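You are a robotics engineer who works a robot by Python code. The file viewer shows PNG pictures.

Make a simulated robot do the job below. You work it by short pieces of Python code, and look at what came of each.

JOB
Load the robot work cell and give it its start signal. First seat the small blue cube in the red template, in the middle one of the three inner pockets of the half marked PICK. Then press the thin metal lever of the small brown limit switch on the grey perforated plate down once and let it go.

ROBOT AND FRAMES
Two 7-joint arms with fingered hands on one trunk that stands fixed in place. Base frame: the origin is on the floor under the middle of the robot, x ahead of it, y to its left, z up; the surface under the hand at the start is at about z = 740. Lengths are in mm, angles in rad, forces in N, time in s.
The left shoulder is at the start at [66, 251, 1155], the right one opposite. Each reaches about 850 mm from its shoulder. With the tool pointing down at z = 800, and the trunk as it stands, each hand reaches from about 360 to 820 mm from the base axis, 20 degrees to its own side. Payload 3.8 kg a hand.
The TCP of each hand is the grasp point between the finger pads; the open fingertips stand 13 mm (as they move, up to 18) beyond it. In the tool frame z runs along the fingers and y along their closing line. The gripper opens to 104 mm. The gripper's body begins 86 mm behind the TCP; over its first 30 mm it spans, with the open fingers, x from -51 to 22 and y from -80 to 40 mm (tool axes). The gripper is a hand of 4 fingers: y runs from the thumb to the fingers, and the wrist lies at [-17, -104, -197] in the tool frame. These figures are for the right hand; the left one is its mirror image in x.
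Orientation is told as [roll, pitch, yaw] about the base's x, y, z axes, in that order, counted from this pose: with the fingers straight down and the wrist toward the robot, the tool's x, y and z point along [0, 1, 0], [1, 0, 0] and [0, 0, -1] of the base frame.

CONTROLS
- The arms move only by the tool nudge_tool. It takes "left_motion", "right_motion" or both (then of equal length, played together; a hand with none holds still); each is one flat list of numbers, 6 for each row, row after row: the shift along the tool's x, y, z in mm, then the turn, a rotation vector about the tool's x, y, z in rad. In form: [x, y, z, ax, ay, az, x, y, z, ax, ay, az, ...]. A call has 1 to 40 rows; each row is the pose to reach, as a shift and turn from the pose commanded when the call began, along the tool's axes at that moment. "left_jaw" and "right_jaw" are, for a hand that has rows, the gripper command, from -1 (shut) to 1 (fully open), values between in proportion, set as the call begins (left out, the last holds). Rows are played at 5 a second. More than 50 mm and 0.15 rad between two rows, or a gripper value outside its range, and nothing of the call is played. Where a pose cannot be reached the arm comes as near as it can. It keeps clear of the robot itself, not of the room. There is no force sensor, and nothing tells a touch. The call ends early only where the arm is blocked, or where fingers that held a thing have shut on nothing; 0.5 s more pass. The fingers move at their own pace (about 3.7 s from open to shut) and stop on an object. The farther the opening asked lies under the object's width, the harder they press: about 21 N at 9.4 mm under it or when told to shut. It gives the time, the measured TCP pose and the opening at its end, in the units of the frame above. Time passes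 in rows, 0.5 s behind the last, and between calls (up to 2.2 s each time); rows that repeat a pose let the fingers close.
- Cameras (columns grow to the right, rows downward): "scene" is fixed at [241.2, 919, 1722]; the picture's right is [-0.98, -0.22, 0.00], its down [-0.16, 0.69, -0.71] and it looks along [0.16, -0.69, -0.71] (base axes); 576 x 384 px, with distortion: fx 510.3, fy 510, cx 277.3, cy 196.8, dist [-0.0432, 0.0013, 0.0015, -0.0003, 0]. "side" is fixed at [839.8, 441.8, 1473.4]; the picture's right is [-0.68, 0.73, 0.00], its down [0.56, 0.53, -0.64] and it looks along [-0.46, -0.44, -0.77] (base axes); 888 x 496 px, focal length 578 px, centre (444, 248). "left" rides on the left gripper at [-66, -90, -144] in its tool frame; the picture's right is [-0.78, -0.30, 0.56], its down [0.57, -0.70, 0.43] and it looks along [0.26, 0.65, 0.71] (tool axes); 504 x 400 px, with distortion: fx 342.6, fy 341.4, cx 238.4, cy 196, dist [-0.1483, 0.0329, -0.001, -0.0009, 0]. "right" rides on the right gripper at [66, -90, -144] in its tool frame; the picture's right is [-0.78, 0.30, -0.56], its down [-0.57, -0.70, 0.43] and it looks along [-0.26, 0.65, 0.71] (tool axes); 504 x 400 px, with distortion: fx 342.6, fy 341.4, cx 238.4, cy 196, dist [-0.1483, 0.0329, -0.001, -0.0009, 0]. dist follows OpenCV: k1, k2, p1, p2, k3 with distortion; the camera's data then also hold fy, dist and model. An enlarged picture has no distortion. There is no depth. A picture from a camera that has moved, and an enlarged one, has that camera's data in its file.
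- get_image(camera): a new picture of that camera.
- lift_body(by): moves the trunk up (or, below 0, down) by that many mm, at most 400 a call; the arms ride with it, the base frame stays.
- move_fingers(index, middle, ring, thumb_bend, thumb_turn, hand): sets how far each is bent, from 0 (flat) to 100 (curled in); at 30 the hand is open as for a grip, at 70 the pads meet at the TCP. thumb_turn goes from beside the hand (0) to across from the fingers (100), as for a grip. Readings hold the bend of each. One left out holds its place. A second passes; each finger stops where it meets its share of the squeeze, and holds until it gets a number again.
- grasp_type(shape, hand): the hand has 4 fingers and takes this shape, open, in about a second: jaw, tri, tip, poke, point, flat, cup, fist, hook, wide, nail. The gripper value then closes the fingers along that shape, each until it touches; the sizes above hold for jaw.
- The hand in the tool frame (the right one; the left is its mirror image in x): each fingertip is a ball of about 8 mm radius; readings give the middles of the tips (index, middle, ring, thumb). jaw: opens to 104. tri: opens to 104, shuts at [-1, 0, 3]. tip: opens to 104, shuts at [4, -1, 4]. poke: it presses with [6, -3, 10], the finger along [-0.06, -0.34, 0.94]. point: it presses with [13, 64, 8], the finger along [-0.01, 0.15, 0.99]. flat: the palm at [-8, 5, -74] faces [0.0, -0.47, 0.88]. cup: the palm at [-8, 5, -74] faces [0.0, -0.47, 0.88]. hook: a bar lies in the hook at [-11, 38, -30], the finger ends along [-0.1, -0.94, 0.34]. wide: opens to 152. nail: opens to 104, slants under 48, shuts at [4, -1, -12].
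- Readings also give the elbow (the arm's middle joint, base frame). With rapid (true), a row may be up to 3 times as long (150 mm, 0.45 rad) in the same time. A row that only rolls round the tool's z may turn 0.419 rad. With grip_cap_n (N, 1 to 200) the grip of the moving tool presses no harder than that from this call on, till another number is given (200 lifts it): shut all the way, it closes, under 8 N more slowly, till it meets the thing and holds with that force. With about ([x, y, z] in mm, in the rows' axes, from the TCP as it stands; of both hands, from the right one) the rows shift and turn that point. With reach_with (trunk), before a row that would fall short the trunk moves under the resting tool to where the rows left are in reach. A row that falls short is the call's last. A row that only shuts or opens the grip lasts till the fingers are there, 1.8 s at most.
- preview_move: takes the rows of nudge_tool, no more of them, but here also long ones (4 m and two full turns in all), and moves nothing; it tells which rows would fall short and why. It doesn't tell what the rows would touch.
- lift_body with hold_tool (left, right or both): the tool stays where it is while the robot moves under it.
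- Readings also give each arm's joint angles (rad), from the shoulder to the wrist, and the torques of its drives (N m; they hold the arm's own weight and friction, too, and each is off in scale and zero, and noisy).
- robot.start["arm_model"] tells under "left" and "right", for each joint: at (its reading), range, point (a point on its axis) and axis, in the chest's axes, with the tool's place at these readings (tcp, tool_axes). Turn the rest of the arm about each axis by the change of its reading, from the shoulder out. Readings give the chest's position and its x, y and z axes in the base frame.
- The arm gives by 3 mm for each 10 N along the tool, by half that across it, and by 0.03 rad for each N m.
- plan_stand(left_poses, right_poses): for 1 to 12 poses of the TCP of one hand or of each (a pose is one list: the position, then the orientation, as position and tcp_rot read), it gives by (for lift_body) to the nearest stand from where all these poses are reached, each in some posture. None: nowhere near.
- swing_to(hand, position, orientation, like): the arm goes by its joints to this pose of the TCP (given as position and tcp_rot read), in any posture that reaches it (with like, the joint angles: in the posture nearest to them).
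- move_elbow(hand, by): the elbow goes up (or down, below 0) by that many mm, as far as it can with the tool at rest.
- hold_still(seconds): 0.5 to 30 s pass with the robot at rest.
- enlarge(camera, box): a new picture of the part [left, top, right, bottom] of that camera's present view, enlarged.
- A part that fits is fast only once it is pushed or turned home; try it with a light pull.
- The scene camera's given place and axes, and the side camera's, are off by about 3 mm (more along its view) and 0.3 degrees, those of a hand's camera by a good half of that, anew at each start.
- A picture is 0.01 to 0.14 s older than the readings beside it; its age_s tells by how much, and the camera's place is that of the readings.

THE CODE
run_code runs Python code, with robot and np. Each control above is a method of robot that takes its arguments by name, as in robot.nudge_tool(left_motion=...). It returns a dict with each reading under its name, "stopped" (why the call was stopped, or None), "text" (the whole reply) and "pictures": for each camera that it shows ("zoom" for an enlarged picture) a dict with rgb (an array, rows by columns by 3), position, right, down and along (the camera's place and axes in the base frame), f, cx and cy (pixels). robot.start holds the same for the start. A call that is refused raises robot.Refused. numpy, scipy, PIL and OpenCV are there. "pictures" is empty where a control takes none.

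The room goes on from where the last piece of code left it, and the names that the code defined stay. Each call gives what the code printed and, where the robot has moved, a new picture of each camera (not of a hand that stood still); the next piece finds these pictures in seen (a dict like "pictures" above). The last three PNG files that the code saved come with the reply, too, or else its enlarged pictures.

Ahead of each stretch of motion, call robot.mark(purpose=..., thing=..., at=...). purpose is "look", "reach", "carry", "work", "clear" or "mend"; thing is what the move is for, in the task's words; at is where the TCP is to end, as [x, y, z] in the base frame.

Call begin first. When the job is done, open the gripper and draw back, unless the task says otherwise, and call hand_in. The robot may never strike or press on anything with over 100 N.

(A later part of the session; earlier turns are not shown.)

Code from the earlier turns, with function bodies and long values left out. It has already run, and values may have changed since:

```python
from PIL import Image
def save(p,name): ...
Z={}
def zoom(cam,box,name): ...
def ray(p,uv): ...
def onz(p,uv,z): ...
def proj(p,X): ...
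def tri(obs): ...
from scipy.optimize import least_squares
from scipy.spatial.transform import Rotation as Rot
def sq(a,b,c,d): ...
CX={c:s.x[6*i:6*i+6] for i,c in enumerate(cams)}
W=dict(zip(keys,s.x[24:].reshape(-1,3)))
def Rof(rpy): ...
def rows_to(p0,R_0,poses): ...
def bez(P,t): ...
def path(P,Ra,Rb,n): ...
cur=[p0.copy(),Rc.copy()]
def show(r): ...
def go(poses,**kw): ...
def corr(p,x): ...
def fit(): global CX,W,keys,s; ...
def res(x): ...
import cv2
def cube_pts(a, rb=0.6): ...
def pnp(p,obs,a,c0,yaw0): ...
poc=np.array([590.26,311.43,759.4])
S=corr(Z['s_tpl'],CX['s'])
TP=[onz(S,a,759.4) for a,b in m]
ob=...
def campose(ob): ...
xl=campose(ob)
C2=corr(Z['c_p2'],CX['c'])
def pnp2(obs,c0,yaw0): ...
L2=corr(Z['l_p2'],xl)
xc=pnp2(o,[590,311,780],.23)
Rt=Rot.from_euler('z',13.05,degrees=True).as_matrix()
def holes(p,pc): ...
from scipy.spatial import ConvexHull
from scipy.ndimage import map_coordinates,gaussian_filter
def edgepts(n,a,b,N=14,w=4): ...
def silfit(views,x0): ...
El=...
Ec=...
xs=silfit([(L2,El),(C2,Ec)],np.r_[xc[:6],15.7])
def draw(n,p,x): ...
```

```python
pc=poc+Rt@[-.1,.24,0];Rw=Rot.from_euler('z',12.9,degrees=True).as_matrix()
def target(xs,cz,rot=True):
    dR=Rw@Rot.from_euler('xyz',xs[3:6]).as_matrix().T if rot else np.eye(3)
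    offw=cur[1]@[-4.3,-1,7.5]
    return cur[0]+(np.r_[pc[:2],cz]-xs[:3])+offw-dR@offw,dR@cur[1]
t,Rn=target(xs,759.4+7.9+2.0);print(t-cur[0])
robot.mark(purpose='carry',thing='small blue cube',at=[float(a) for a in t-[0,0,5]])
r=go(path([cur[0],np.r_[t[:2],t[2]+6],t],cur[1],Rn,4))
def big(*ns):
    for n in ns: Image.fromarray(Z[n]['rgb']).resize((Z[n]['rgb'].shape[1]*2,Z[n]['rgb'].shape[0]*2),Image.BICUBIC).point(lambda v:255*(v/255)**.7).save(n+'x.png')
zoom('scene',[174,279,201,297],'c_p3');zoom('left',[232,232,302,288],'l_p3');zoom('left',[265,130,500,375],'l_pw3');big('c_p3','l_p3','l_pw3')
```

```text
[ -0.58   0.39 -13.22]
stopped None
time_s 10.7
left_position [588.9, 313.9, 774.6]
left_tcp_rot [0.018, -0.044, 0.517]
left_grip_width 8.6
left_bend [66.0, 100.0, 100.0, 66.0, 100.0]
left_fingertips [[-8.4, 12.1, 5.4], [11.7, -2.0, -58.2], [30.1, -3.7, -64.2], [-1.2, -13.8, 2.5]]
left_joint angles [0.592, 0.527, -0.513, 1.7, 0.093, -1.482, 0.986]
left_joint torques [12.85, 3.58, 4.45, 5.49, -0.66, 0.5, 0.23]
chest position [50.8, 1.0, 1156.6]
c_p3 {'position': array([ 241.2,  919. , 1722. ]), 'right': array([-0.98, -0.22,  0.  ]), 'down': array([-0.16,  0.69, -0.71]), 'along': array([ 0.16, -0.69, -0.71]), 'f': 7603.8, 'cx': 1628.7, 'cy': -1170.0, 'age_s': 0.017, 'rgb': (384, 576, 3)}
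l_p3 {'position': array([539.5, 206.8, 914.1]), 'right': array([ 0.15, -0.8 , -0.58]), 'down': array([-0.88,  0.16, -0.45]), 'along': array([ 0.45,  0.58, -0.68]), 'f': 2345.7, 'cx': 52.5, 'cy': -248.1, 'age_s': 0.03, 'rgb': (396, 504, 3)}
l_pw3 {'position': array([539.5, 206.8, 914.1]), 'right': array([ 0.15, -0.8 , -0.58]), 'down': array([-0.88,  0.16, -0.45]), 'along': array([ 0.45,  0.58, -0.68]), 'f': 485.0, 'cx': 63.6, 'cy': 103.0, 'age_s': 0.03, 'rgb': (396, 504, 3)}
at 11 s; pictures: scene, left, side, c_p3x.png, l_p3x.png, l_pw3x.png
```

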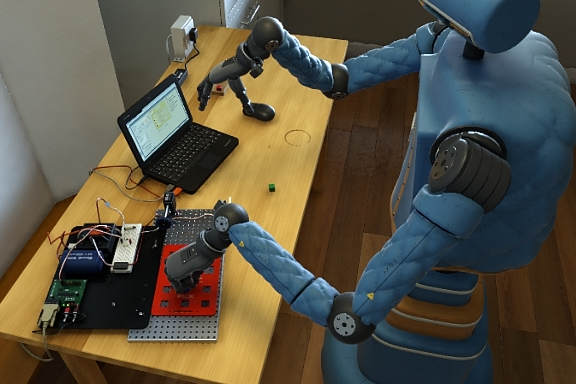

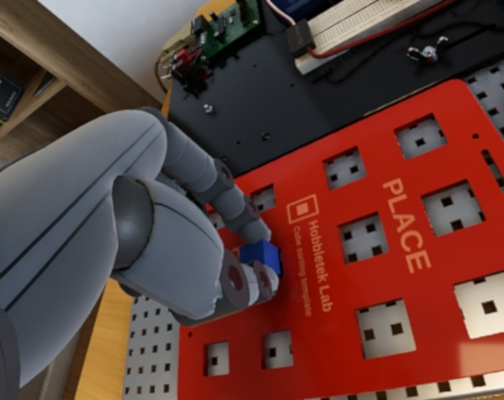

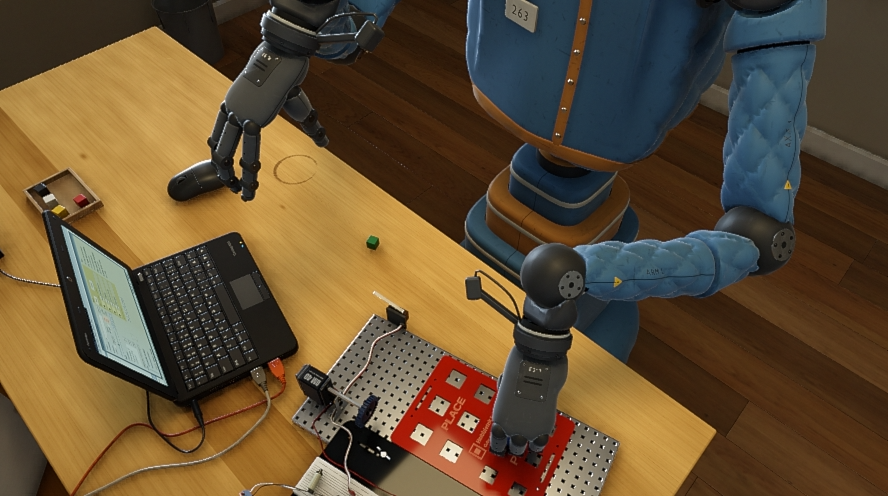

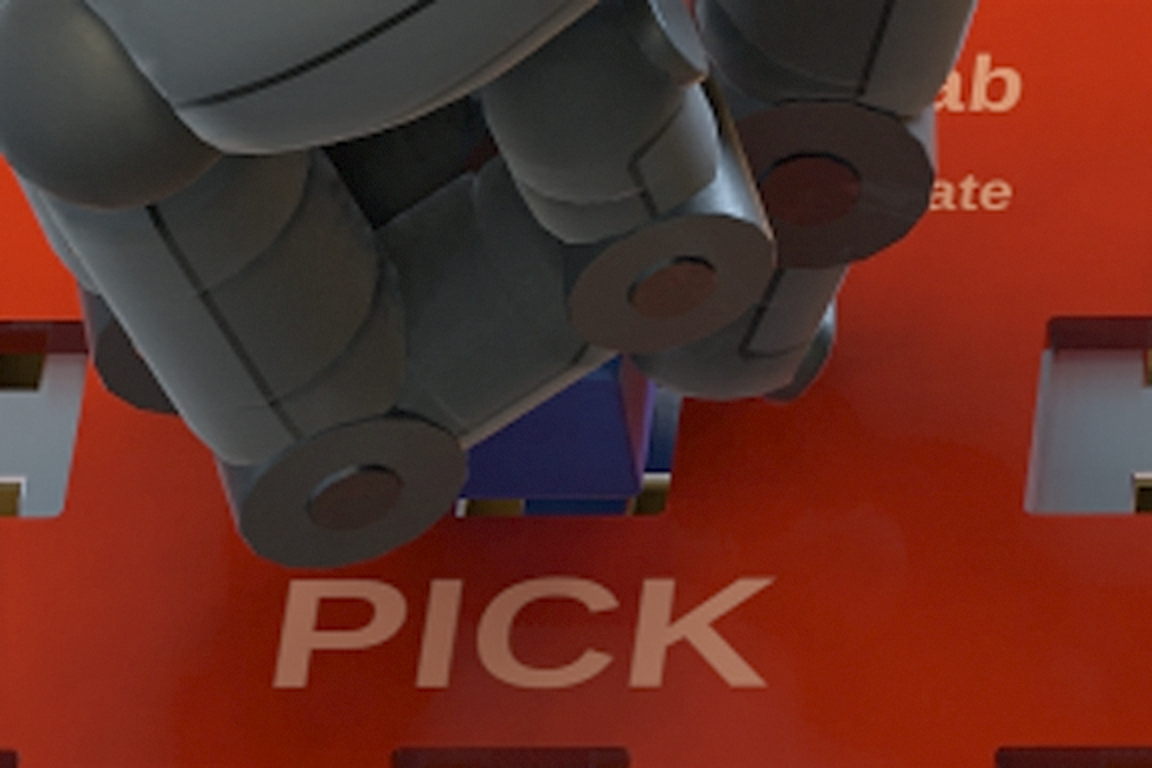

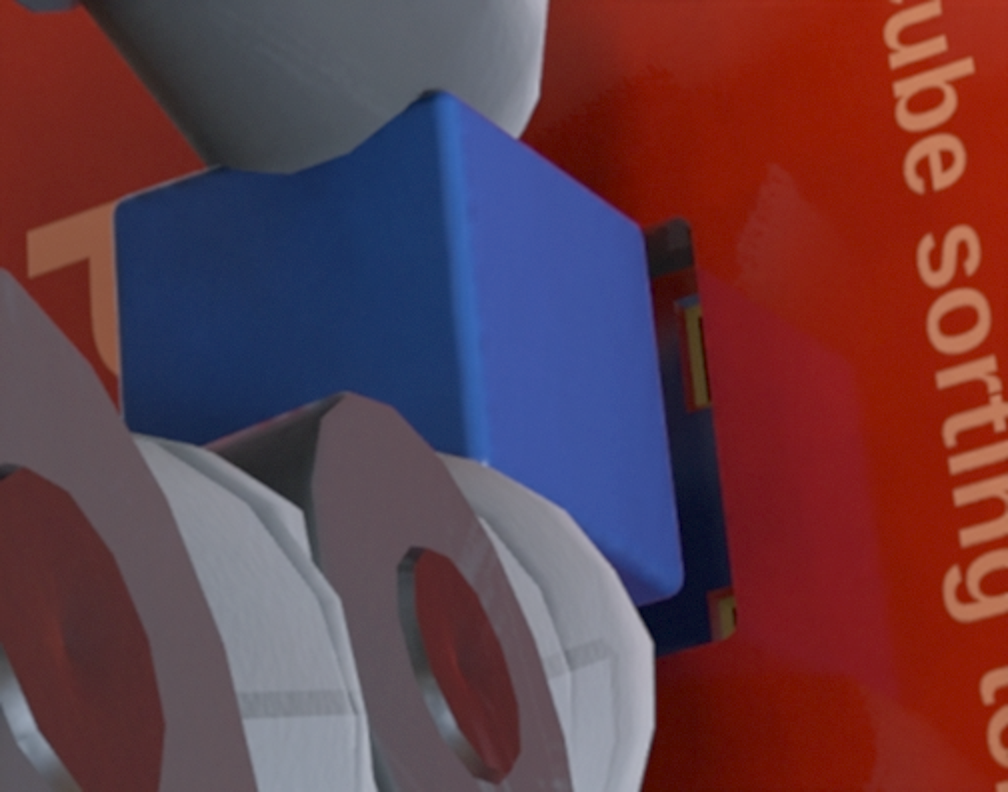

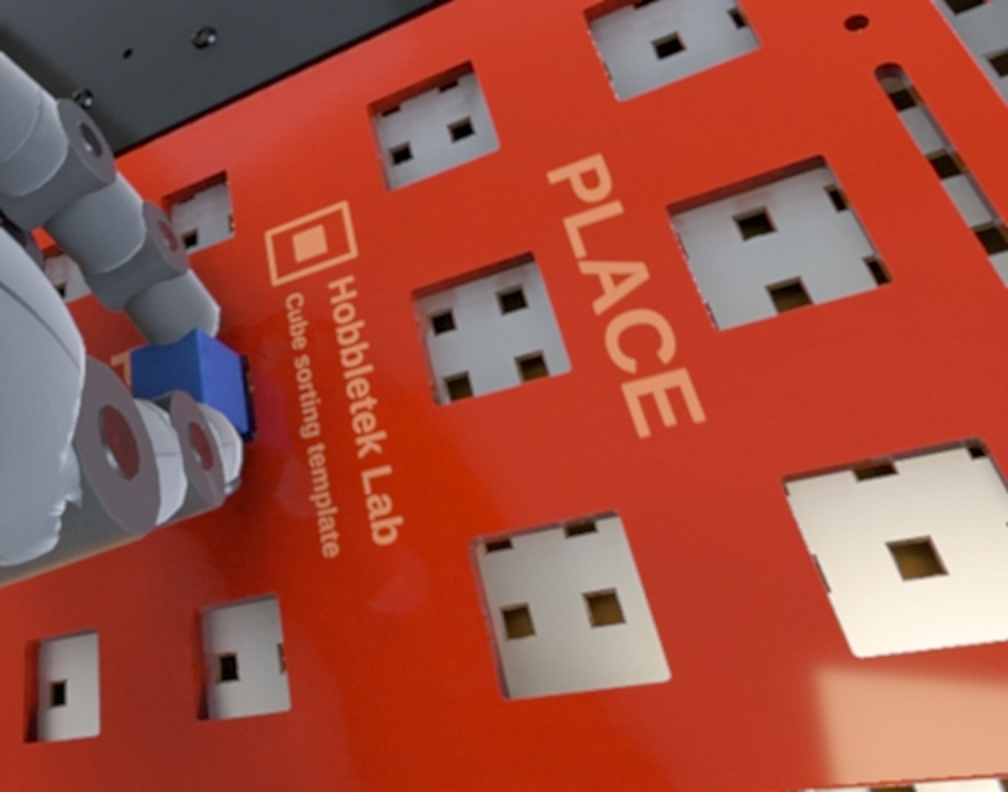

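```python
uv3=[(572,371),(438,406),(411,292),(532,252),(672,680),(504,700),(470,536),(618,510),(500,148),(388,191),(367,104),(470,60),(291,710),(198,721),(195,609),(278,593),(856,23)]
ob3=[('l_pw3',P,np.array(b)/2) for P,b in zip(TP,uv3)]+[('l_p3',W['pD'],np.array([687,217])/2),('l_p3',W['pA'],np.array([737,636])/2)]
xl3=campose(ob3);L3=corr(Z['l_p3'],xl3);C3=corr(Z['c_p3'],CX['c'])
Ec3=np.concatenate([edgepts('c_p3',*e) for e in[((470,497),(525,497),8,2.5),((642,470),(654,395),6,1.2)]]+[np.array([[600,497.],[570,497]])/2])
xs3=silfit([(L3,El),(C3,Ec3)],np.r_[pc[:2],769.3,0,0,.225,15.75])
print('offset',Rt.T@(xs3[:3]-pc))
print([Rt.T@(onz(L3,np.array(q)/2,759.4)-pc) for q in[(700,330),(725,540),(660,225),(690,645)]],[Rt.T@(onz(C3,np.array(q)/2,759.4)-pc) for q in[(560,516),(674,460)]])
```

```text
cam [-6.11  3.64 -0.32] [ 0.4   0.91 -0.23] 67.94599612713523 [ 1.21 -0.89  2.46 -0.45]
cube [590.88 312.31 768.29] [ 0.03  0.15 12.6 ] 15.75856441702958 rms 0.32017784730017557 sd [0.02 0.02 0.03] [0.27 0.31 0.16]
offset [0.9  0.47 8.89]
[array([ 4.  , -8.76,  0.  ]), array([-4.86, -8.68,  0.  ]), array([ 9.01, -7.58,  0.  ]), array([-8.59, -6.63,  0.  ])] [array([-0.99,  8.93,  0.  ]), array([-9.01,  3.97,  0.  ])]
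at 11 s; pictures: none, as the robot has not moved
```

```python
d=Rt@[-.9,-.4,0];c=cur[0].copy();Rn=cur[1]
robot.mark(purpose='carry',thing='small blue cube',at=[float(a) for a in c+d-[0,0,4.2]])
r=go([(c+d,Rn),(c+d-[0,0,.8],Rn),(c+d-[0,0,2.5],Rn),(c+d-[0,0,4.2],Rn)])
zoom('scene',[174,279,201,297],'c_p4');zoom('left',[232,232,302,288],'l_p4');zoom('left',[265,130,500,375],'l_pw4');big('c_p4','l_p4')
```

```text
stopped None
time_s 11.9
left_position [588.3, 313.4, 771.9]
left_tcp_rot [0.015, -0.046, 0.517]
left_grip_width 9.3
left_bend [66.0, 100.0, 100.0, 66.0, 100.0]
left_fingertips [[-8.1, 11.5, 3.8], [11.7, -2.0, -58.2], [30.1, -3.7, -64.2], [0.2, -13.9, 3.1]]
left_joint angles [0.585, 0.525, -0.515, 1.696, 0.087, -1.473, 0.99]
left_joint torques [12.9, 3.8, 4.13, 4.59, -0.55, 0.33, 0.13]
chest position [50.7, 1.0, 1156.7]
c_p4 {'position': array([ 241.2,  919. , 1722. ]), 'right': array([-0.98, -0.22,  0.  ]), 'down': array([-0.16,  0.69, -0.71]), 'along': array([ 0.16, -0.69, -0.71]), 'f': 7603.8, 'cx': 1628.7, 'cy': -1170.0, 'age_s': 0.047, 'rgb': (384, 576, 3)}
l_p4 {'position': array([538.6, 207. , 910.5]), 'right': array([ 0.15, -0.8 , -0.58]), 'down': array([-0.88,  0.16, -0.45]), 'along': array([ 0.45,  0.58, -0.68]), 'f': 2345.7, 'cx': 52.5, 'cy': -248.1, 'age_s': 0.027, 'rgb': (396, 504, 3)}
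l_pw4 {'position': array([538.6, 207. , 910.5]), 'right': array([ 0.15, -0.8 , -0.58]), 'down': array([-0.88,  0.16, -0.45]), 'along': array([ 0.45,  0.58, -0.68]), 'f': 485.0, 'cx': 63.6, 'cy': 103.0, 'age_s': 0.027, 'rgb': (396, 504, 3)}
at 12 s; pictures: scene, left, side, l_pw4.png, c_p4x.png, l_p4x.png
```

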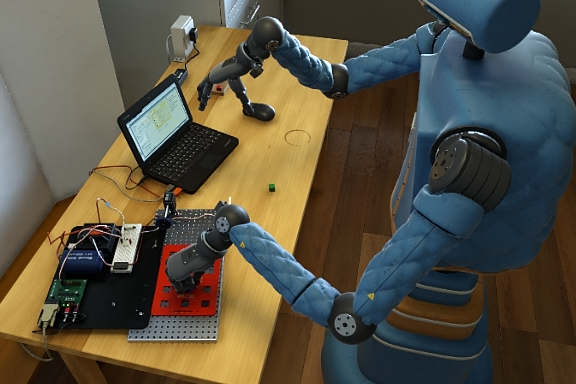

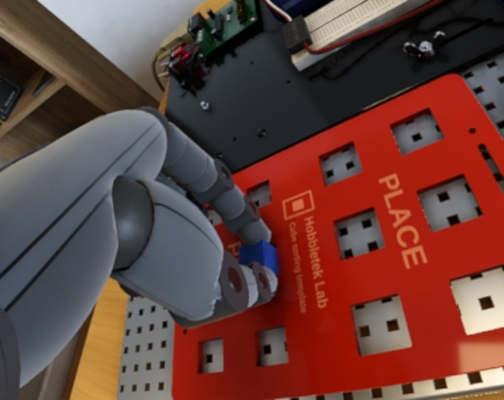

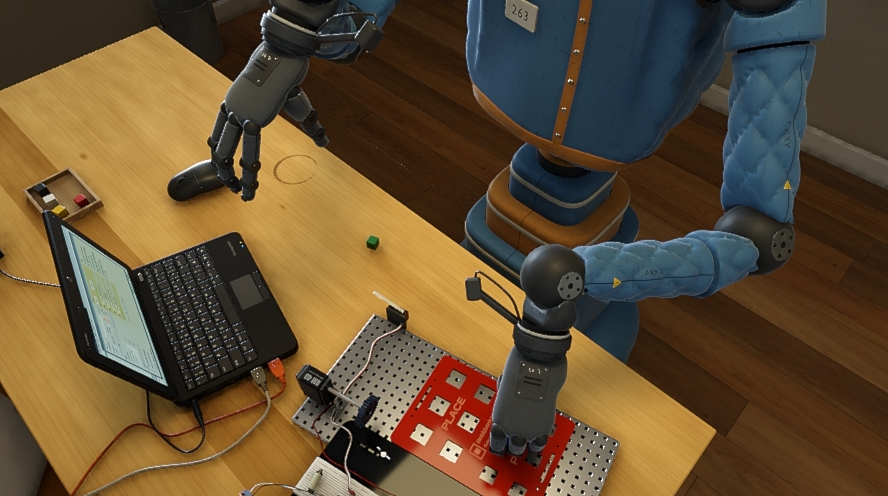

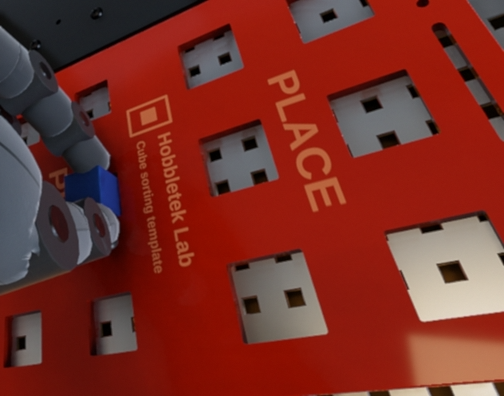

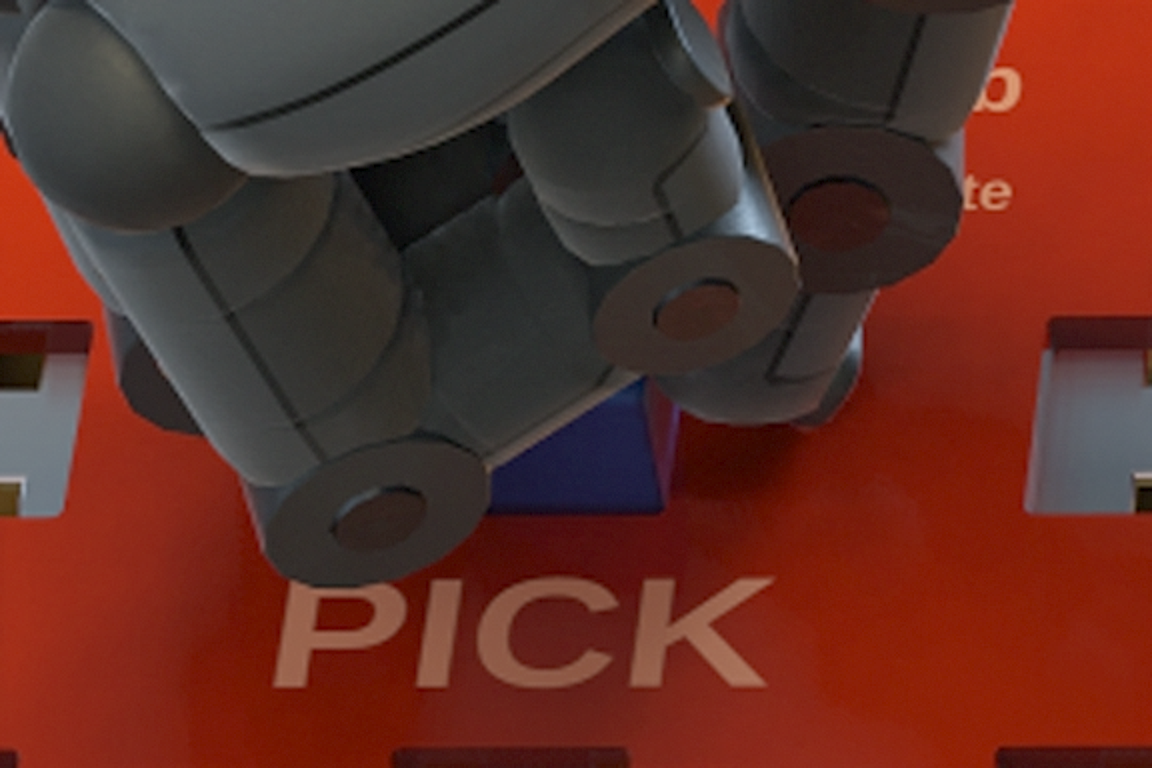

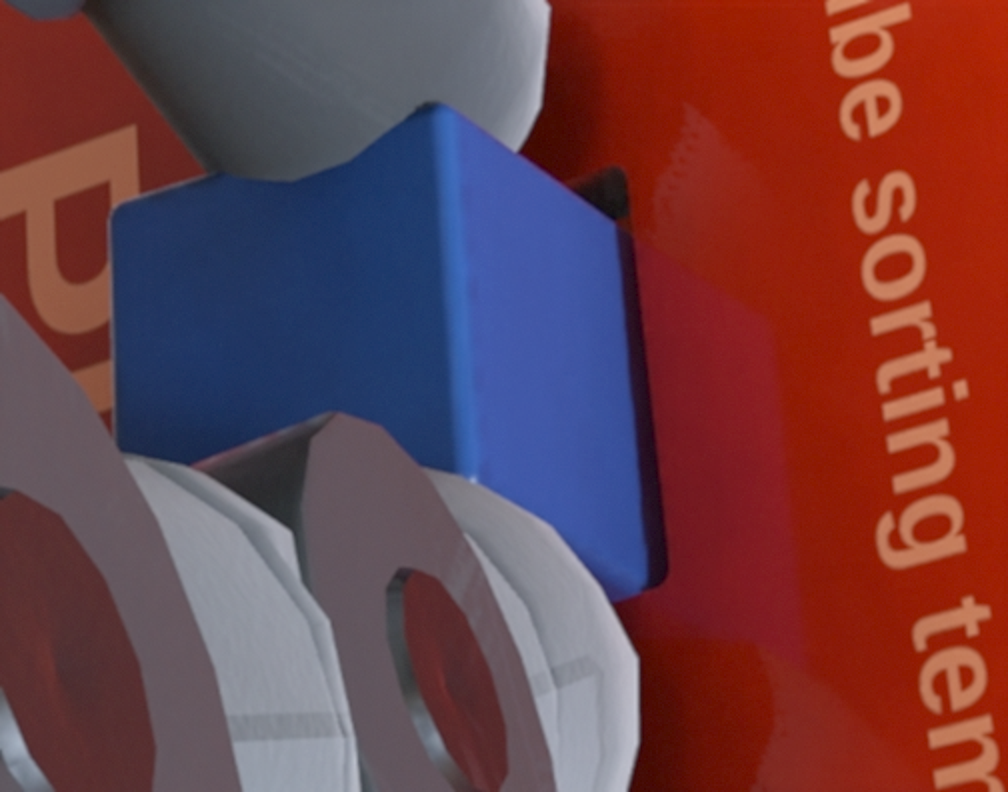

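```python
def track(n0,n1,uvs):
    a=cv2.cvtColor(np.asarray(Z[n0]['rgb']),cv2.COLOR_RGB2GRAY).astype(np.float32);b=cv2.cvtColor(np.asarray(Z[n1]['rgb']),cv2.COLOR_RGB2GRAY).astype(np.float32)
    def ch(n):
        im=np.asarray(Z[n]['rgb']).astype(float);v=(im[...,0]-im[...,1]);return np.clip(v/np.percentile(v,70)*200,0,255).astype(np.uint8)
    q,st,_=cv2.calcOpticalFlowPyrLK(ch(n0),ch(n1),np.float32(uvs).reshape(-1,1,2),None,winSize=(19,19),maxLevel=3)
    return q[:,0]
uv4=track('l_pw3','l_pw4',np.array(uv3[:16])/2);print((uv4-np.array(uv3[:16])/2).T)
ob4=[('l_pw4',P,b) for P,b in zip(TP,uv4)]+[('l_p4',W['pD'],np.array([624,164])/2),('l_p4',W['pA'],np.array([667,583])/2)]
xl4=campose(ob4);L4=corr(Z['l_p4'],xl4);C4=corr(Z['c_p4'],CX['c'])
El4=np.concatenate([edgepts('l_p4',*e) for e in[((442,105),(610,218)),((617,235),(650,575)),((111,220),(116,440)),((125,203),(205,177),6)]])
Ec4=np.concatenate([edgepts('c_p4',*e) for e in[((665,495),(678,420),6,1.5),((500,511),(655,511),8,1.5)]])
xs4=silfit([(L4,El4),(C4,Ec4)],np.r_[pc[:2],766.3,0,0,.225,15.75])
print('offset',Rt.T@(xs4[:3]-pc))
R4=Rot.from_euler('xyz',xs4[3:6]).as_matrix()
for k in[(1,1,-1),(1,-1,-1),(-1,-1,-1),(-1,1,-1)]: print(k,Rt.T@(xs4[:3]+R4@k*7.87-pc))
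draw('l_p4',L4,xs4);draw('c_p4',C4,xs4)
```

```text
[[-6.59 -6.69 -6.44 -6.35 -7.22 -7.67 -7.07 -7.01 -6.02 -6.25 -5.94 -5.79 -7.79 -8.17 -7.33 -7.31]
 [-6.67 -6.08 -6.14 -6.58 -6.22 -5.64 -5.92 -6.42 -6.55 -6.04 -6.14 -6.41 -4.77 -4.28 -4.67 -5.39]]
cam [-5.71  3.49 -0.79] [ 0.34  1.02 -0.34] 68.40960345344962 [ 0.84 -1.04  2.97 -0.38]
cube [588.9  311.13 765.66] [ 7.9  -2.73 10.57] 15.65293330203261 rms 1.966781474371313 sd [0.04 0.04 0.05] [0.32 0.4  0.23]
offset [-1.29 -0.22  6.26]
(1, 1, -1) [ 7.26  8.29 -0.07]
(1, -1, -1) [ 6.69 -7.29 -2.23]
(-1, -1, -1) [-9.01 -6.61 -2.98]
(-1, 1, -1) [-8.44  8.97 -0.82]
at 12 s; pictures: l_p4o.png, c_p4o.png
```

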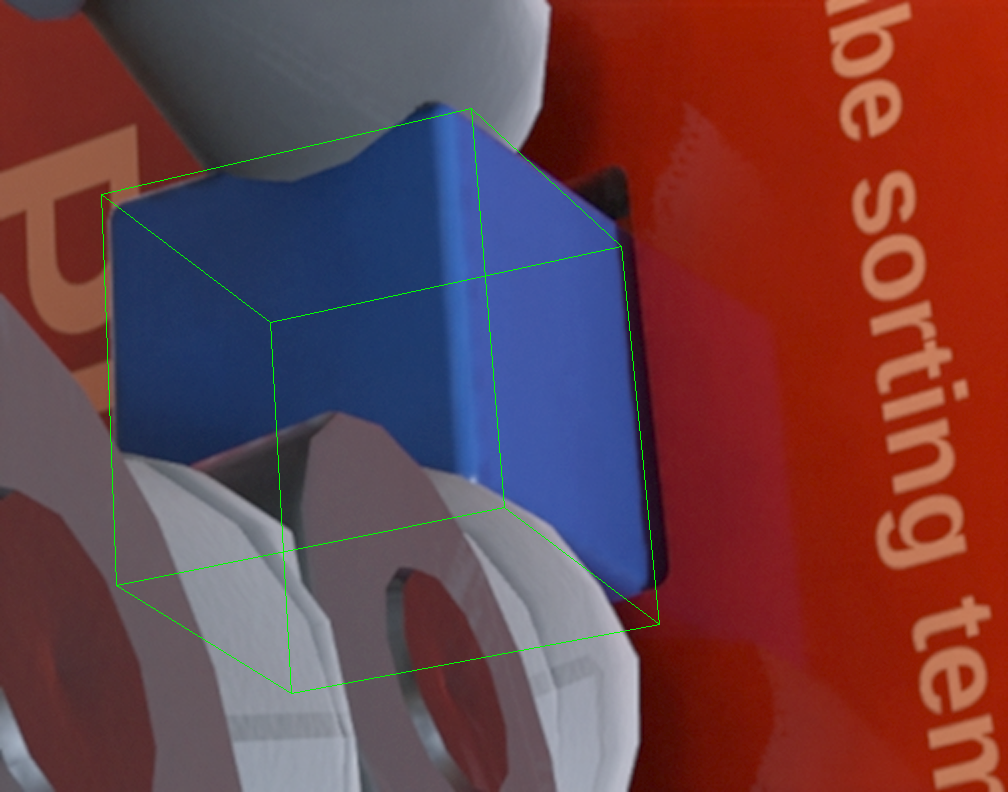

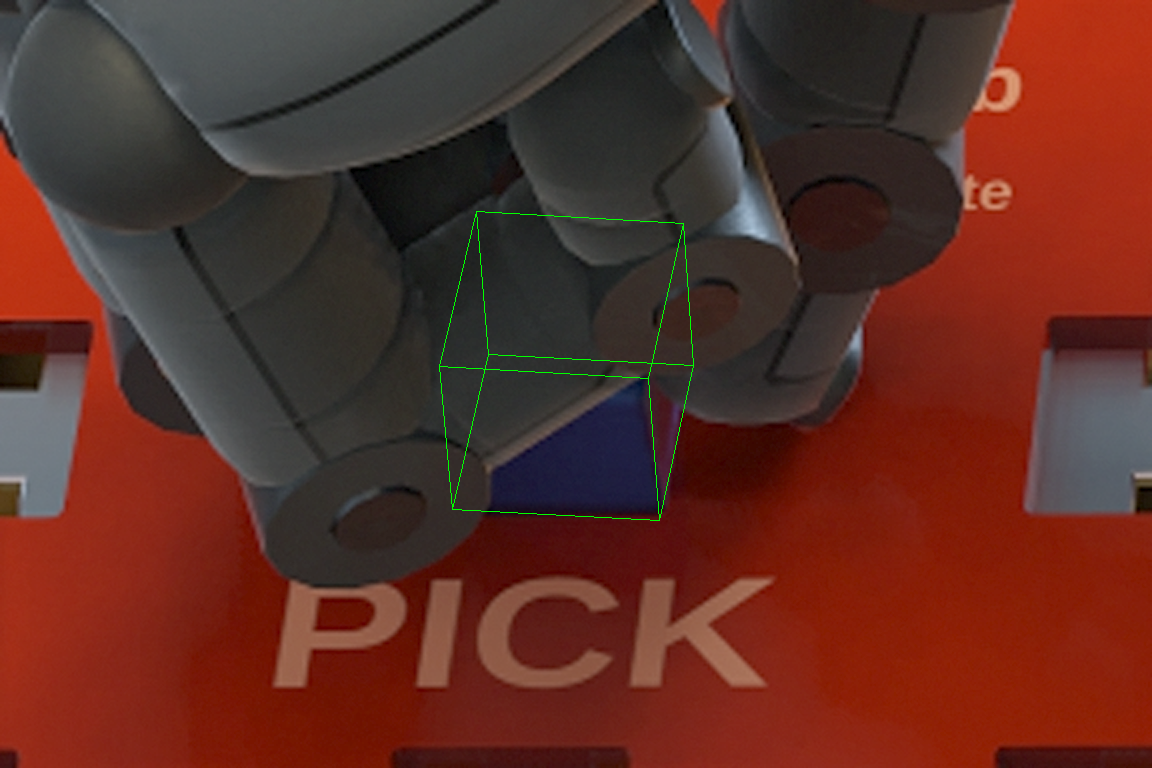

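```python
print(Rt.T@(L4['position']-L3['position']))
def fit2(L,C,corners,lines,x0):
    def f(x):
        R=Rot.from_euler('xyz',x[3:6]).as_matrix();pr=lambda p,k:proj(p,x[:3]+R@(np.array(k)*15.37/2));r=[]
        for p,k,uv in corners: r+=list(pr(p,k)-np.array(uv)/2)
        for p,k1,k2,uv in lines:
            a,b=pr(p,k1),pr(p,k2);d=(b-a)/np.linalg.norm(b-a);e=np.array(uv)/2-a;r.append(d[0]*e[1]-d[1]*e[0])
        return np.array(r)
    s=least_squares(f,x0[:6],x_scale='jac');x=s.x;print(Rt.T@(x[:3]-pc),np.degrees(x[3:]),s.fun)
    R=Rot.from_euler('xyz',x[3:6]).as_matrix()
    for k in[(1,1,-1),(1,-1,-1),(-1,-1,-1),(-1,1,-1)]: print(k,Rt.T@(x[:3]+R@k*7.87-pc))
    return np.r_[x,15.75]
a=fit2(L3,C3,[(L3,(1,-1,1),(437,88)),(L3,(1,1,1),(113,204)),(L3,(-1,-1,1),(481,463)),(C3,(-1,1,1),(617,378))],[(L3,(1,-1,1),(1,-1,-1),(630,217)),(L3,(1,1,1),(-1,1,1),(123,400)),(C3,(-1,1,1),(-1,1,-1),(638,490))],xs3)
b=fit2(L4,C4,[(L4,(1,-1,1),(430,100)),(L4,(1,1,1),(110,208)),(L4,(-1,-1,1),(467,480)),(C4,(-1,1,1),(644,397))],[(L4,(1,-1,1),(1,-1,-1),(608,217)),(L4,(1,1,1),(-1,1,1),(116,440)),(C4,(-1,1,1),(-1,1,-1),(662,503))],xs3)
def crop(n,box,k,name,g=.55):
    im=Image.fromarray(Z[n]['rgb']).crop(box);im.resize((im.width*k,im.height*k),Image.BICUBIC).point(lambda v:255*(v/255)**g).save(name)
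crop('c_p4',(230,170,370,280),7,'a.png');crop('l_p4',(250,70,370,320),4,'b.png');draw('l_p4',L4,b)
```

```text
[-1.   -0.19 -3.46]
[0.79 0.25 9.07] [-0.47 -0.48 13.35] [ 1.43 -0.59 -0.94  1.82 -0.57  0.35 -1.62 -0.79  0.61 -0.16 -0.42]
(1, 1, -1) [8.69 8.09 1.2 ]
(1, -1, -1) [ 8.77 -7.65  1.33]
(-1, -1, -1) [-6.97 -7.73  1.2 ]
(-1, 1, -1) [-7.05  8.01  1.07]
[-0.98 -0.4   5.83] [-1.06 -0.34 11.97] [ 2.6  -0.69 -1.9   1.92 -0.57  0.34 -1.62  0.26  1.46 -0.82  0.68]
(1, 1, -1) [ 7.08  7.17 -2.13]
(1, -1, -1) [ 6.79 -8.57 -1.84]
(-1, -1, -1) [-8.95 -8.27 -1.93]
(-1, 1, -1) [-8.65  7.46 -2.23]
at 12 s; pictures: a.png, b.png, l_p4o.png
```

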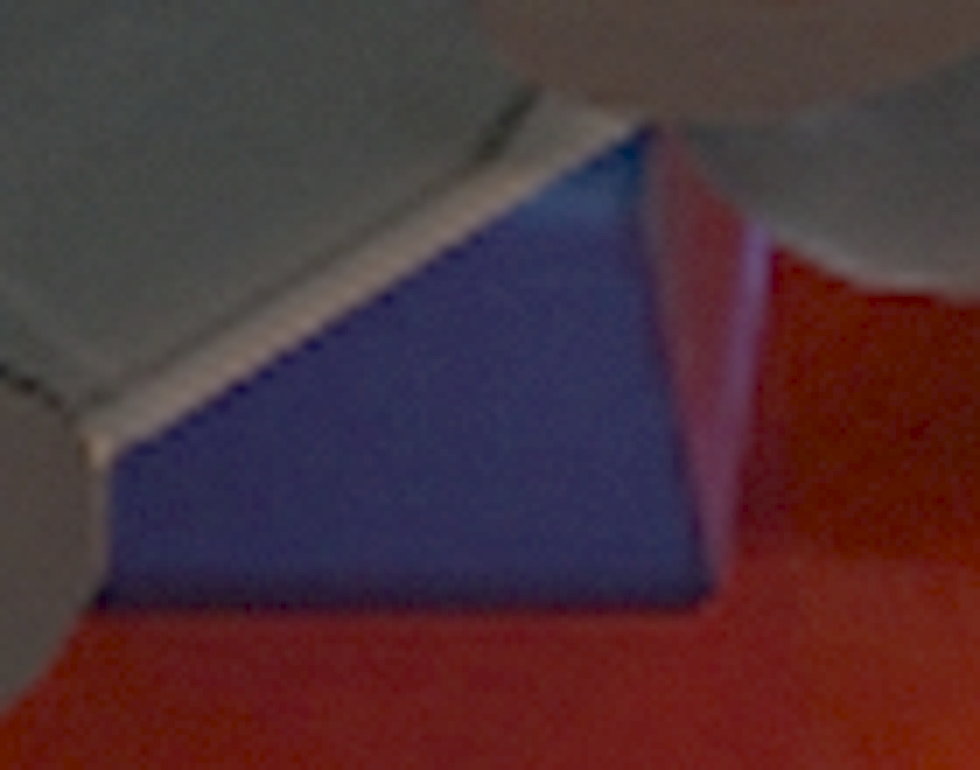

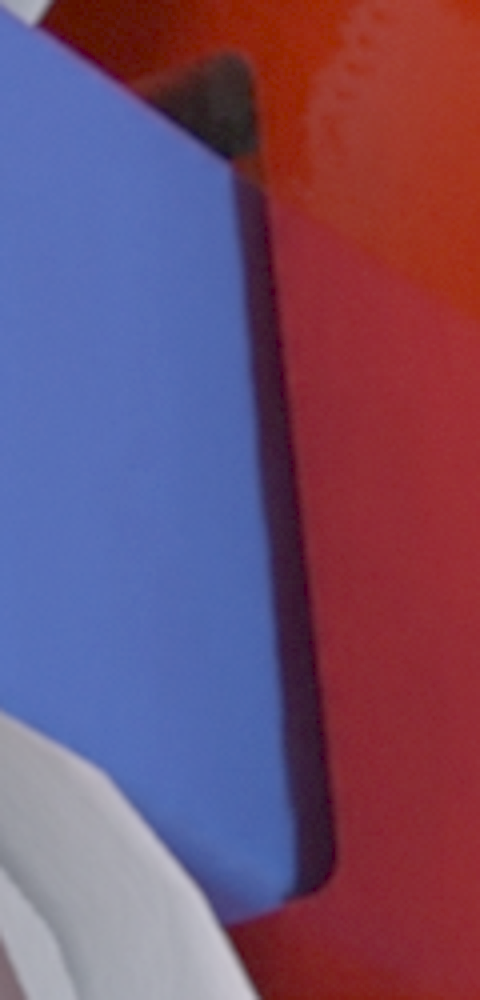

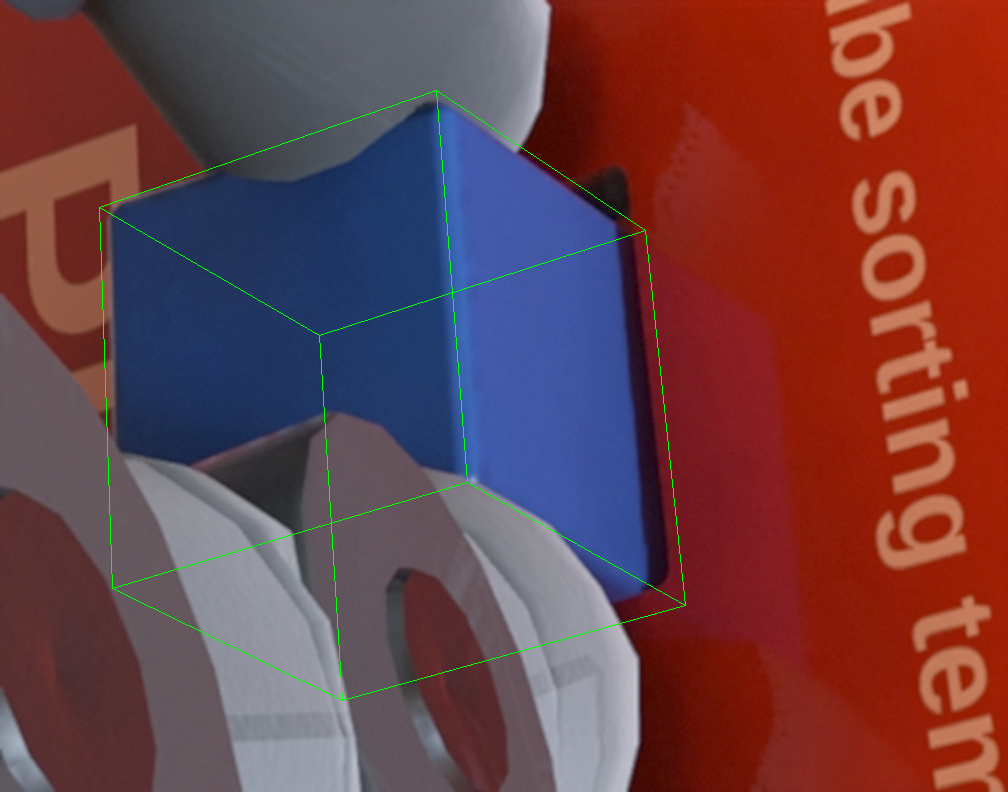

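```python
c=cur[0].copy()
robot.mark(purpose='clear',thing='small blue cube',at=[float(a) for a in c+[0,0,30]])
r=go([(c+[.4,.1,h],Rn) for h in(.5,.8,1.0,1.6,4,11,21,30)],left_jaw=-0.4)
zoom('scene',[174,279,201,297],'c_p5');zoom('left',[250,240,340,312],'l_p5');zoom('left',[265,130,500,375],'l_pw5');big('c_p5','l_p5')
```

```text
stopped None
time_s 15.0
left_position [586.9, 312.8, 799.7]
left_tcp_rot [0.017, -0.046, 0.517]
left_grip_width 29.6
left_bend [58.0, 93.0, 95.0, 58.0, 100.0]
left_fingertips [[-9.5, 21.4, 5.1], [11.3, -3.4, -45.7], [30.1, -7.2, -53.8], [0.2, -25.3, 3.2]]
left_joint angles [0.614, 0.534, -0.496, 1.754, 0.113, -1.552, 0.965]
left_joint torques [13.03, 3.7, 4.48, 5.3, -0.6, 0.4, 0.21]
chest position [50.8, 1.0, 1156.6]
c_p5 {'position': array([ 241.2,  919. , 1722. ]), 'right': array([-0.98, -0.22,  0.  ]), 'down': array([-0.16,  0.69, -0.71]), 'along': array([ 0.16, -0.69, -0.71]), 'f': 7603.8, 'cx': 1628.7, 'cy': -1170.0, 'age_s': 0.04, 'rgb': (384, 576, 3)}
l_p5 {'position': array([536.3, 205.6, 940.6]), 'right': array([ 0.14, -0.8 , -0.58]), 'down': array([-0.88,  0.17, -0.45]), 'along': array([ 0.45,  0.58, -0.68]), 'f': 1781.2, 'cx': -51.3, 'cy': -230.3, 'age_s': 0.019, 'rgb': (396, 504, 3)}
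l_pw5 {'position': array([536.3, 205.6, 940.6]), 'right': array([ 0.14, -0.8 , -0.58]), 'down': array([-0.88,  0.17, -0.45]), 'along': array([ 0.45,  0.58, -0.68]), 'f': 485.0, 'cx': 63.6, 'cy': 103.0, 'age_s': 0.019, 'rgb': (396, 504, 3)}
at 15 s; pictures: scene, left, side, l_pw5.png, c_p5x.png, l_p5x.png
```

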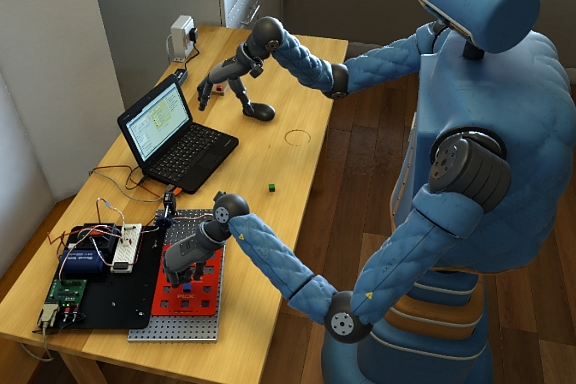

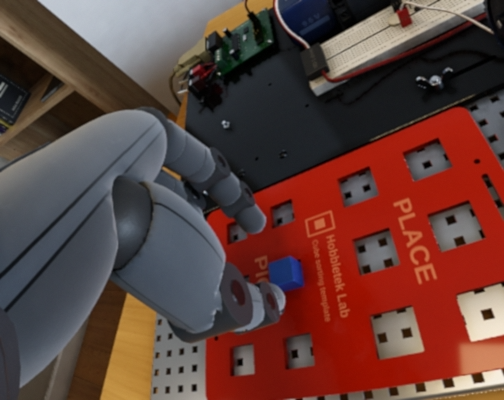

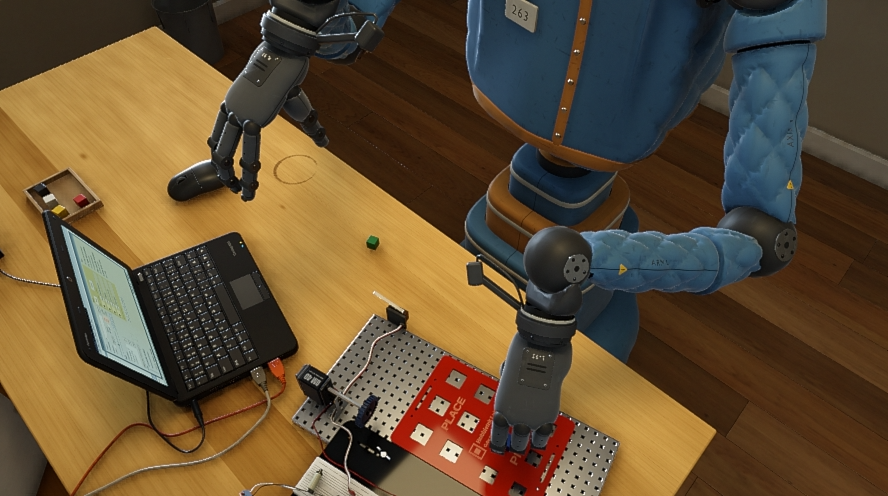

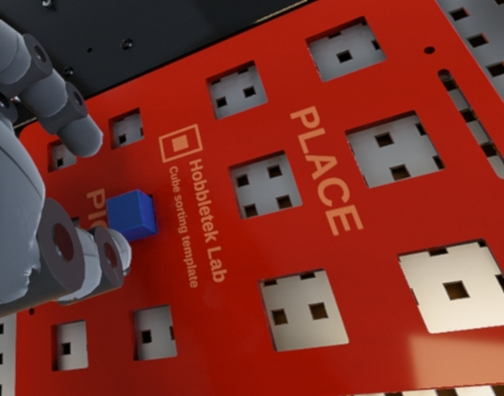

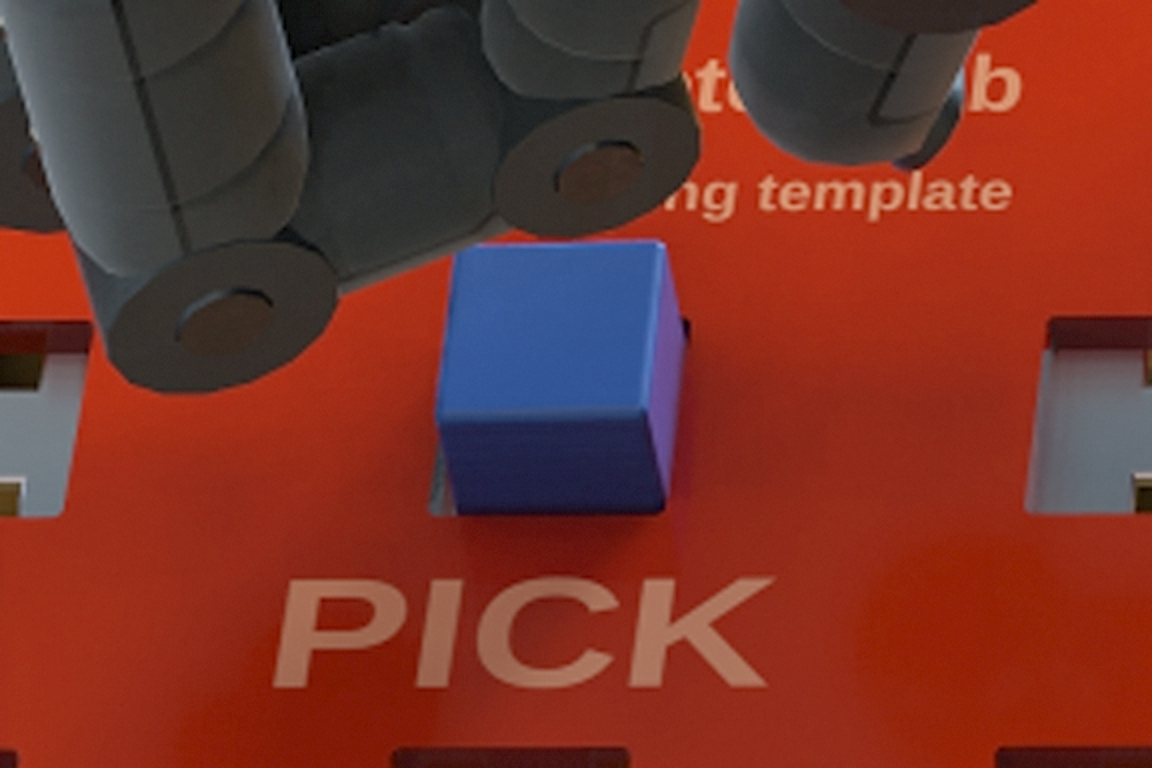

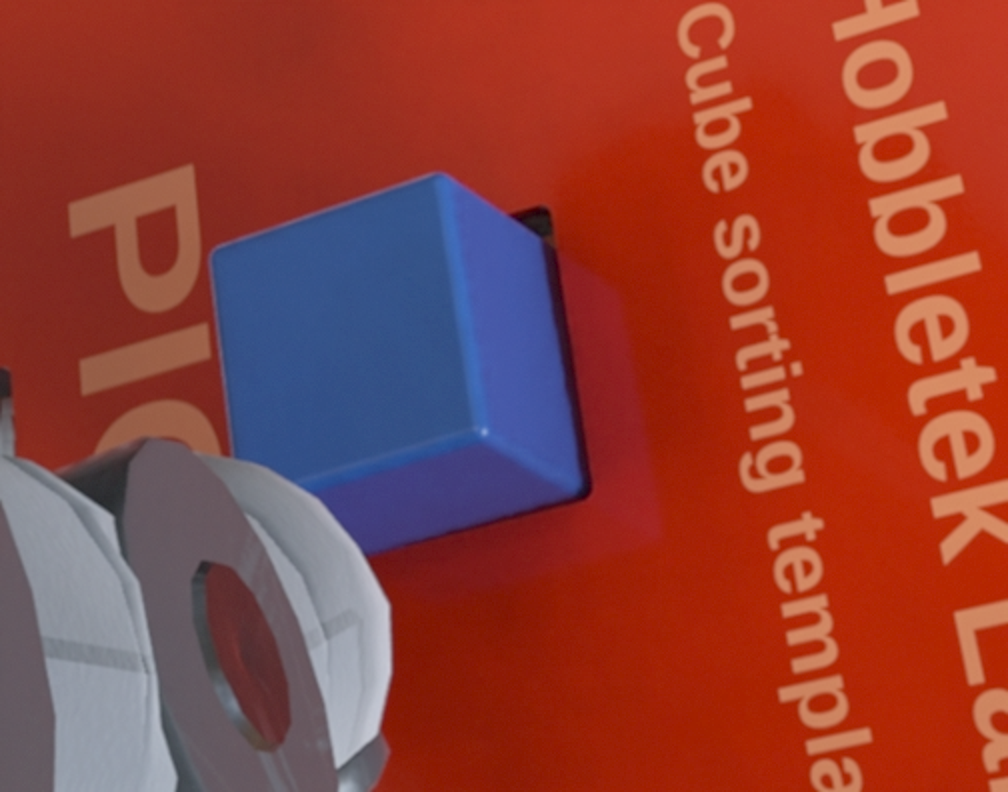

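```python
uv5=[(302,205),(239,219),(228,168),(284,151),(349,343),(273,353),(258,279),(324,268),(267,102),(215,120),(206,79),(254,60),(177,356),(135,361),(133,309),(172,303),(430,50),(31,311)]
ob5=[('l_pw5',P,np.array(b)) for P,b in zip(TP,uv5)]+[('l_p5',W['pD'],np.array([550,205])/2),('l_p5',W['pA'],np.array([592,496])/2)]
xl5=campose(ob5);L5=corr(Z['l_p5'],xl5);C5=corr(Z['c_p5'],CX['c'])
b=fit2(L5,C5,[(L5,(1,-1,1),(440,171)),(L5,(1,1,1),(210,251)),(L5,(-1,-1,1),(481,433)),(C5,(-1,1,1),(646,413)),(C5,(1,1,1),(437,418)),(C5,(-1,-1,1),(665,241))],[(L5,(1,-1,1),(1,-1,-1),(540,236))],xs3)
print('plate level',np.mean([W[k][2] for k in('h10','h30','h50','h0N','h2N')])-759.4)
def tric(obs):
    A=np.zeros((3,3));b=np.zeros(3);R=[]
    for n,uv in obs:
        o,d=ray(corr(Z[n],CX[n[0]]),uv);M=np.eye(3)-np.outer(d,d);A+=M;b+=M@o;R.append((o,M))
    X=np.linalg.solve(A,b);return X,np.array([np.linalg.norm(M@(X-o)) for o,M in R])
H=W['levhinge'];T=W['levtip'];print(H,T,np.linalg.norm(T-H),Rt.T@(T-H))
for nm,o in {'bracket far top':[('s_sw',(372,226)),('c_sw',(266,165))],'bracket near top':[('s_sw',(529,300)),('c_sw',(261,252)),('l_sw',(238,266))],'body near top outer':[('s_sw',(555,260)),('c_sw',(301,246)),('l_sw',(287,277))],'body far top outer':[('c_sw',(307,167)),('l_sw',(380,177))]}.items():
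    X,e=tric(o);print(nm,X,Rt.T@(X-H),e)
zoom('side',[365,285,419,321],'s_sw1');zoom('scene',[210,193,252,221],'c_sw1');zoom('right',[0,240,60,340],'r_sw1')
```

```text
cam [-5.02  1.47  0.66] [-0.    0.56 -0.08] 81.71764661232395 [ 1.02 -0.73  2.7   0.47]
[-0.55 -0.2   3.94] [-1.71 -0.53 14.1 ] [-0.57  0.99  0.15  1.13  0.53  0.94 -1.7  -0.   -0.27 -0.74 -1.76 -0.72  0.16]
(1, 1, -1) [ 7.25  7.57 -4.08]
(1, -1, -1) [ 7.54 -8.16 -3.61]
(-1, -1, -1) [-8.2  -8.45 -3.76]
(-1, 1, -1) [-8.48  7.28 -4.23]
plate level -4.981900313853885
[553.86  91.1  786.74] [564.5   44.02 798.45] 49.6631200280002 [ -0.26 -48.26  11.71]
bracket far top [564.81  67.63 784.47] [  5.37 -25.34  -2.27] [0.2 0.2]
bracket near top [556.93  98.36 784.89] [ 4.64  6.38 -1.85] [0.22 0.29 0.07]
body near top outer [547.41  94.44 783.89] [-5.52  4.71 -2.85] [0.59 0.7  0.31]
body far top outer [553.51  67.63 786.19] [ -5.64 -22.78  -0.55] [0.12 0.12]
s_sw1 {'position': array([ 839.8,  441.8, 1473.4]), 'right': array([-0.68,  0.73,  0.  ]), 'down': array([ 0.56,  0.53, -0.64]), 'along': array([-0.46, -0.44, -0.77]), 'f': 7957.8, 'cx': 1160.4, 'cy': -509.8, 'age_s': 0.015, 'rgb': (496, 888, 3)}
c_sw1 {'position': array([ 241.2,  919. , 1722. ]), 'right': array([-0.98, -0.22,  0.  ]), 'down': array([-0.16,  0.69, -0.71]), 'along': array([ 0.16, -0.69, -0.71]), 'f': 6983.1, 'cx': 921.5, 'cy': 52.0, 'age_s': 0.04, 'rgb': (384, 576, 3)}
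r_sw1 {'position': array([ 502.4,    2.6, 1137.5]), 'right': array([ 0.3 , -0.77,  0.56]), 'down': array([-0.7 , -0.57, -0.42]), 'along': array([ 0.65, -0.27, -0.71]), 'f': 1185.0, 'cx': 1030.7, 'cy': -160.1, 'age_s': 0.031, 'rgb': (396, 504, 3)}
at 15 s; pictures: s_sw1.png, c_sw1.png, r_sw1.png
```

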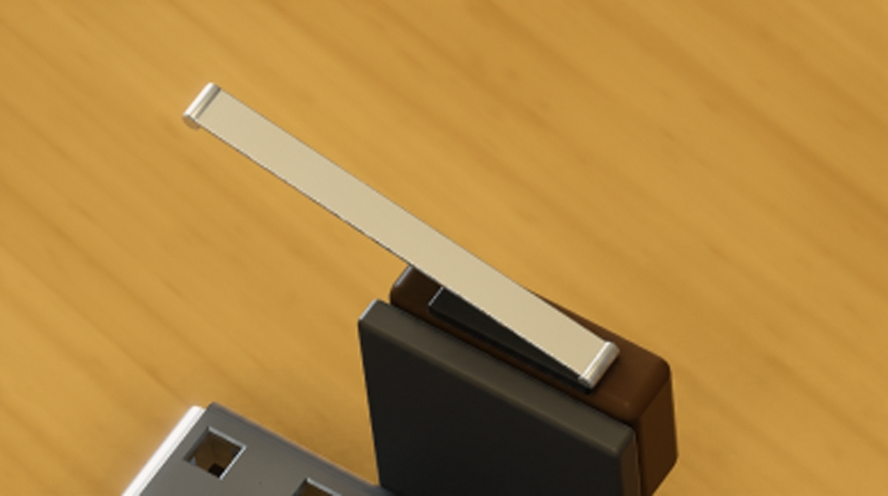

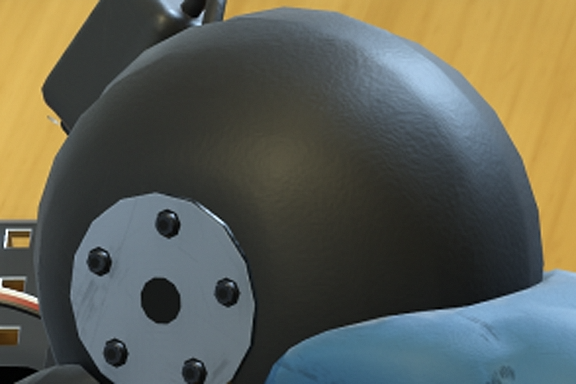

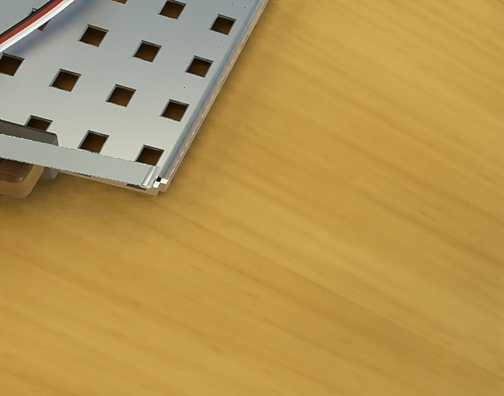

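```python
print(r['right_position'],r['right_tcp_rot'],r['right_fingertips'])
u=(T-H)/np.linalg.norm(T-H);P=H+40*u;print(P)
rc=[np.array([593.2,-62.9,994.2]),Rof([0,0.001,0])]
Rr=Rof([0,0,np.radians(13)])
hr=P+[0,0,14]-Rr@[6,-3,10];print(hr)
pr_=path([rc[0],hr+[0,0,90],hr],rc[1],Rr,11)
le=np.array([485,350,875.]);pl_=path([cur[0],cur[0]+[-10,0,60],le],cur[1],Rof([0,0,.3]),11)
print(robot.preview_move(right_motion=rows_to(*rc,pr_),left_motion=rows_to(*cur,pl_))['text'])
print([hr+Rr@f for f in r['right_fingertips']])
```

```text
[593.2, -62.8, 994.6] [-0.001, 0.003, 0.001] [[12.1, 59.0, 3.1], [-10.6, 60.0, 3.3], [-35.5, 58.9, -0.3], [0.3, -60.1, 1.2]]
[562.43  53.18 796.18]
[566.7   48.01 820.18]
every row is in reach
left fingertips at the last pose, as now bent (base frame): [[507.0, 348.0, 869.0], [476.0, 359.0, 920.0], [467.0, 377.0, 928.0], [459.0, 343.0, 871.0]]
right fingertips at the last pose, as now bent (base frame): [[621.0, 71.0, 819.0], [627.0, 49.0, 818.0], [632.0, 25.0, 822.0], [508.0, 32.0, 821.0]]
[array([621.47,  73.07, 817.08]), array([627.55,  51.18, 816.88]), array([632.08,  26.67, 820.48]), array([508.08,  34.78, 818.98])]
at 15 s; pictures: scene, side
```

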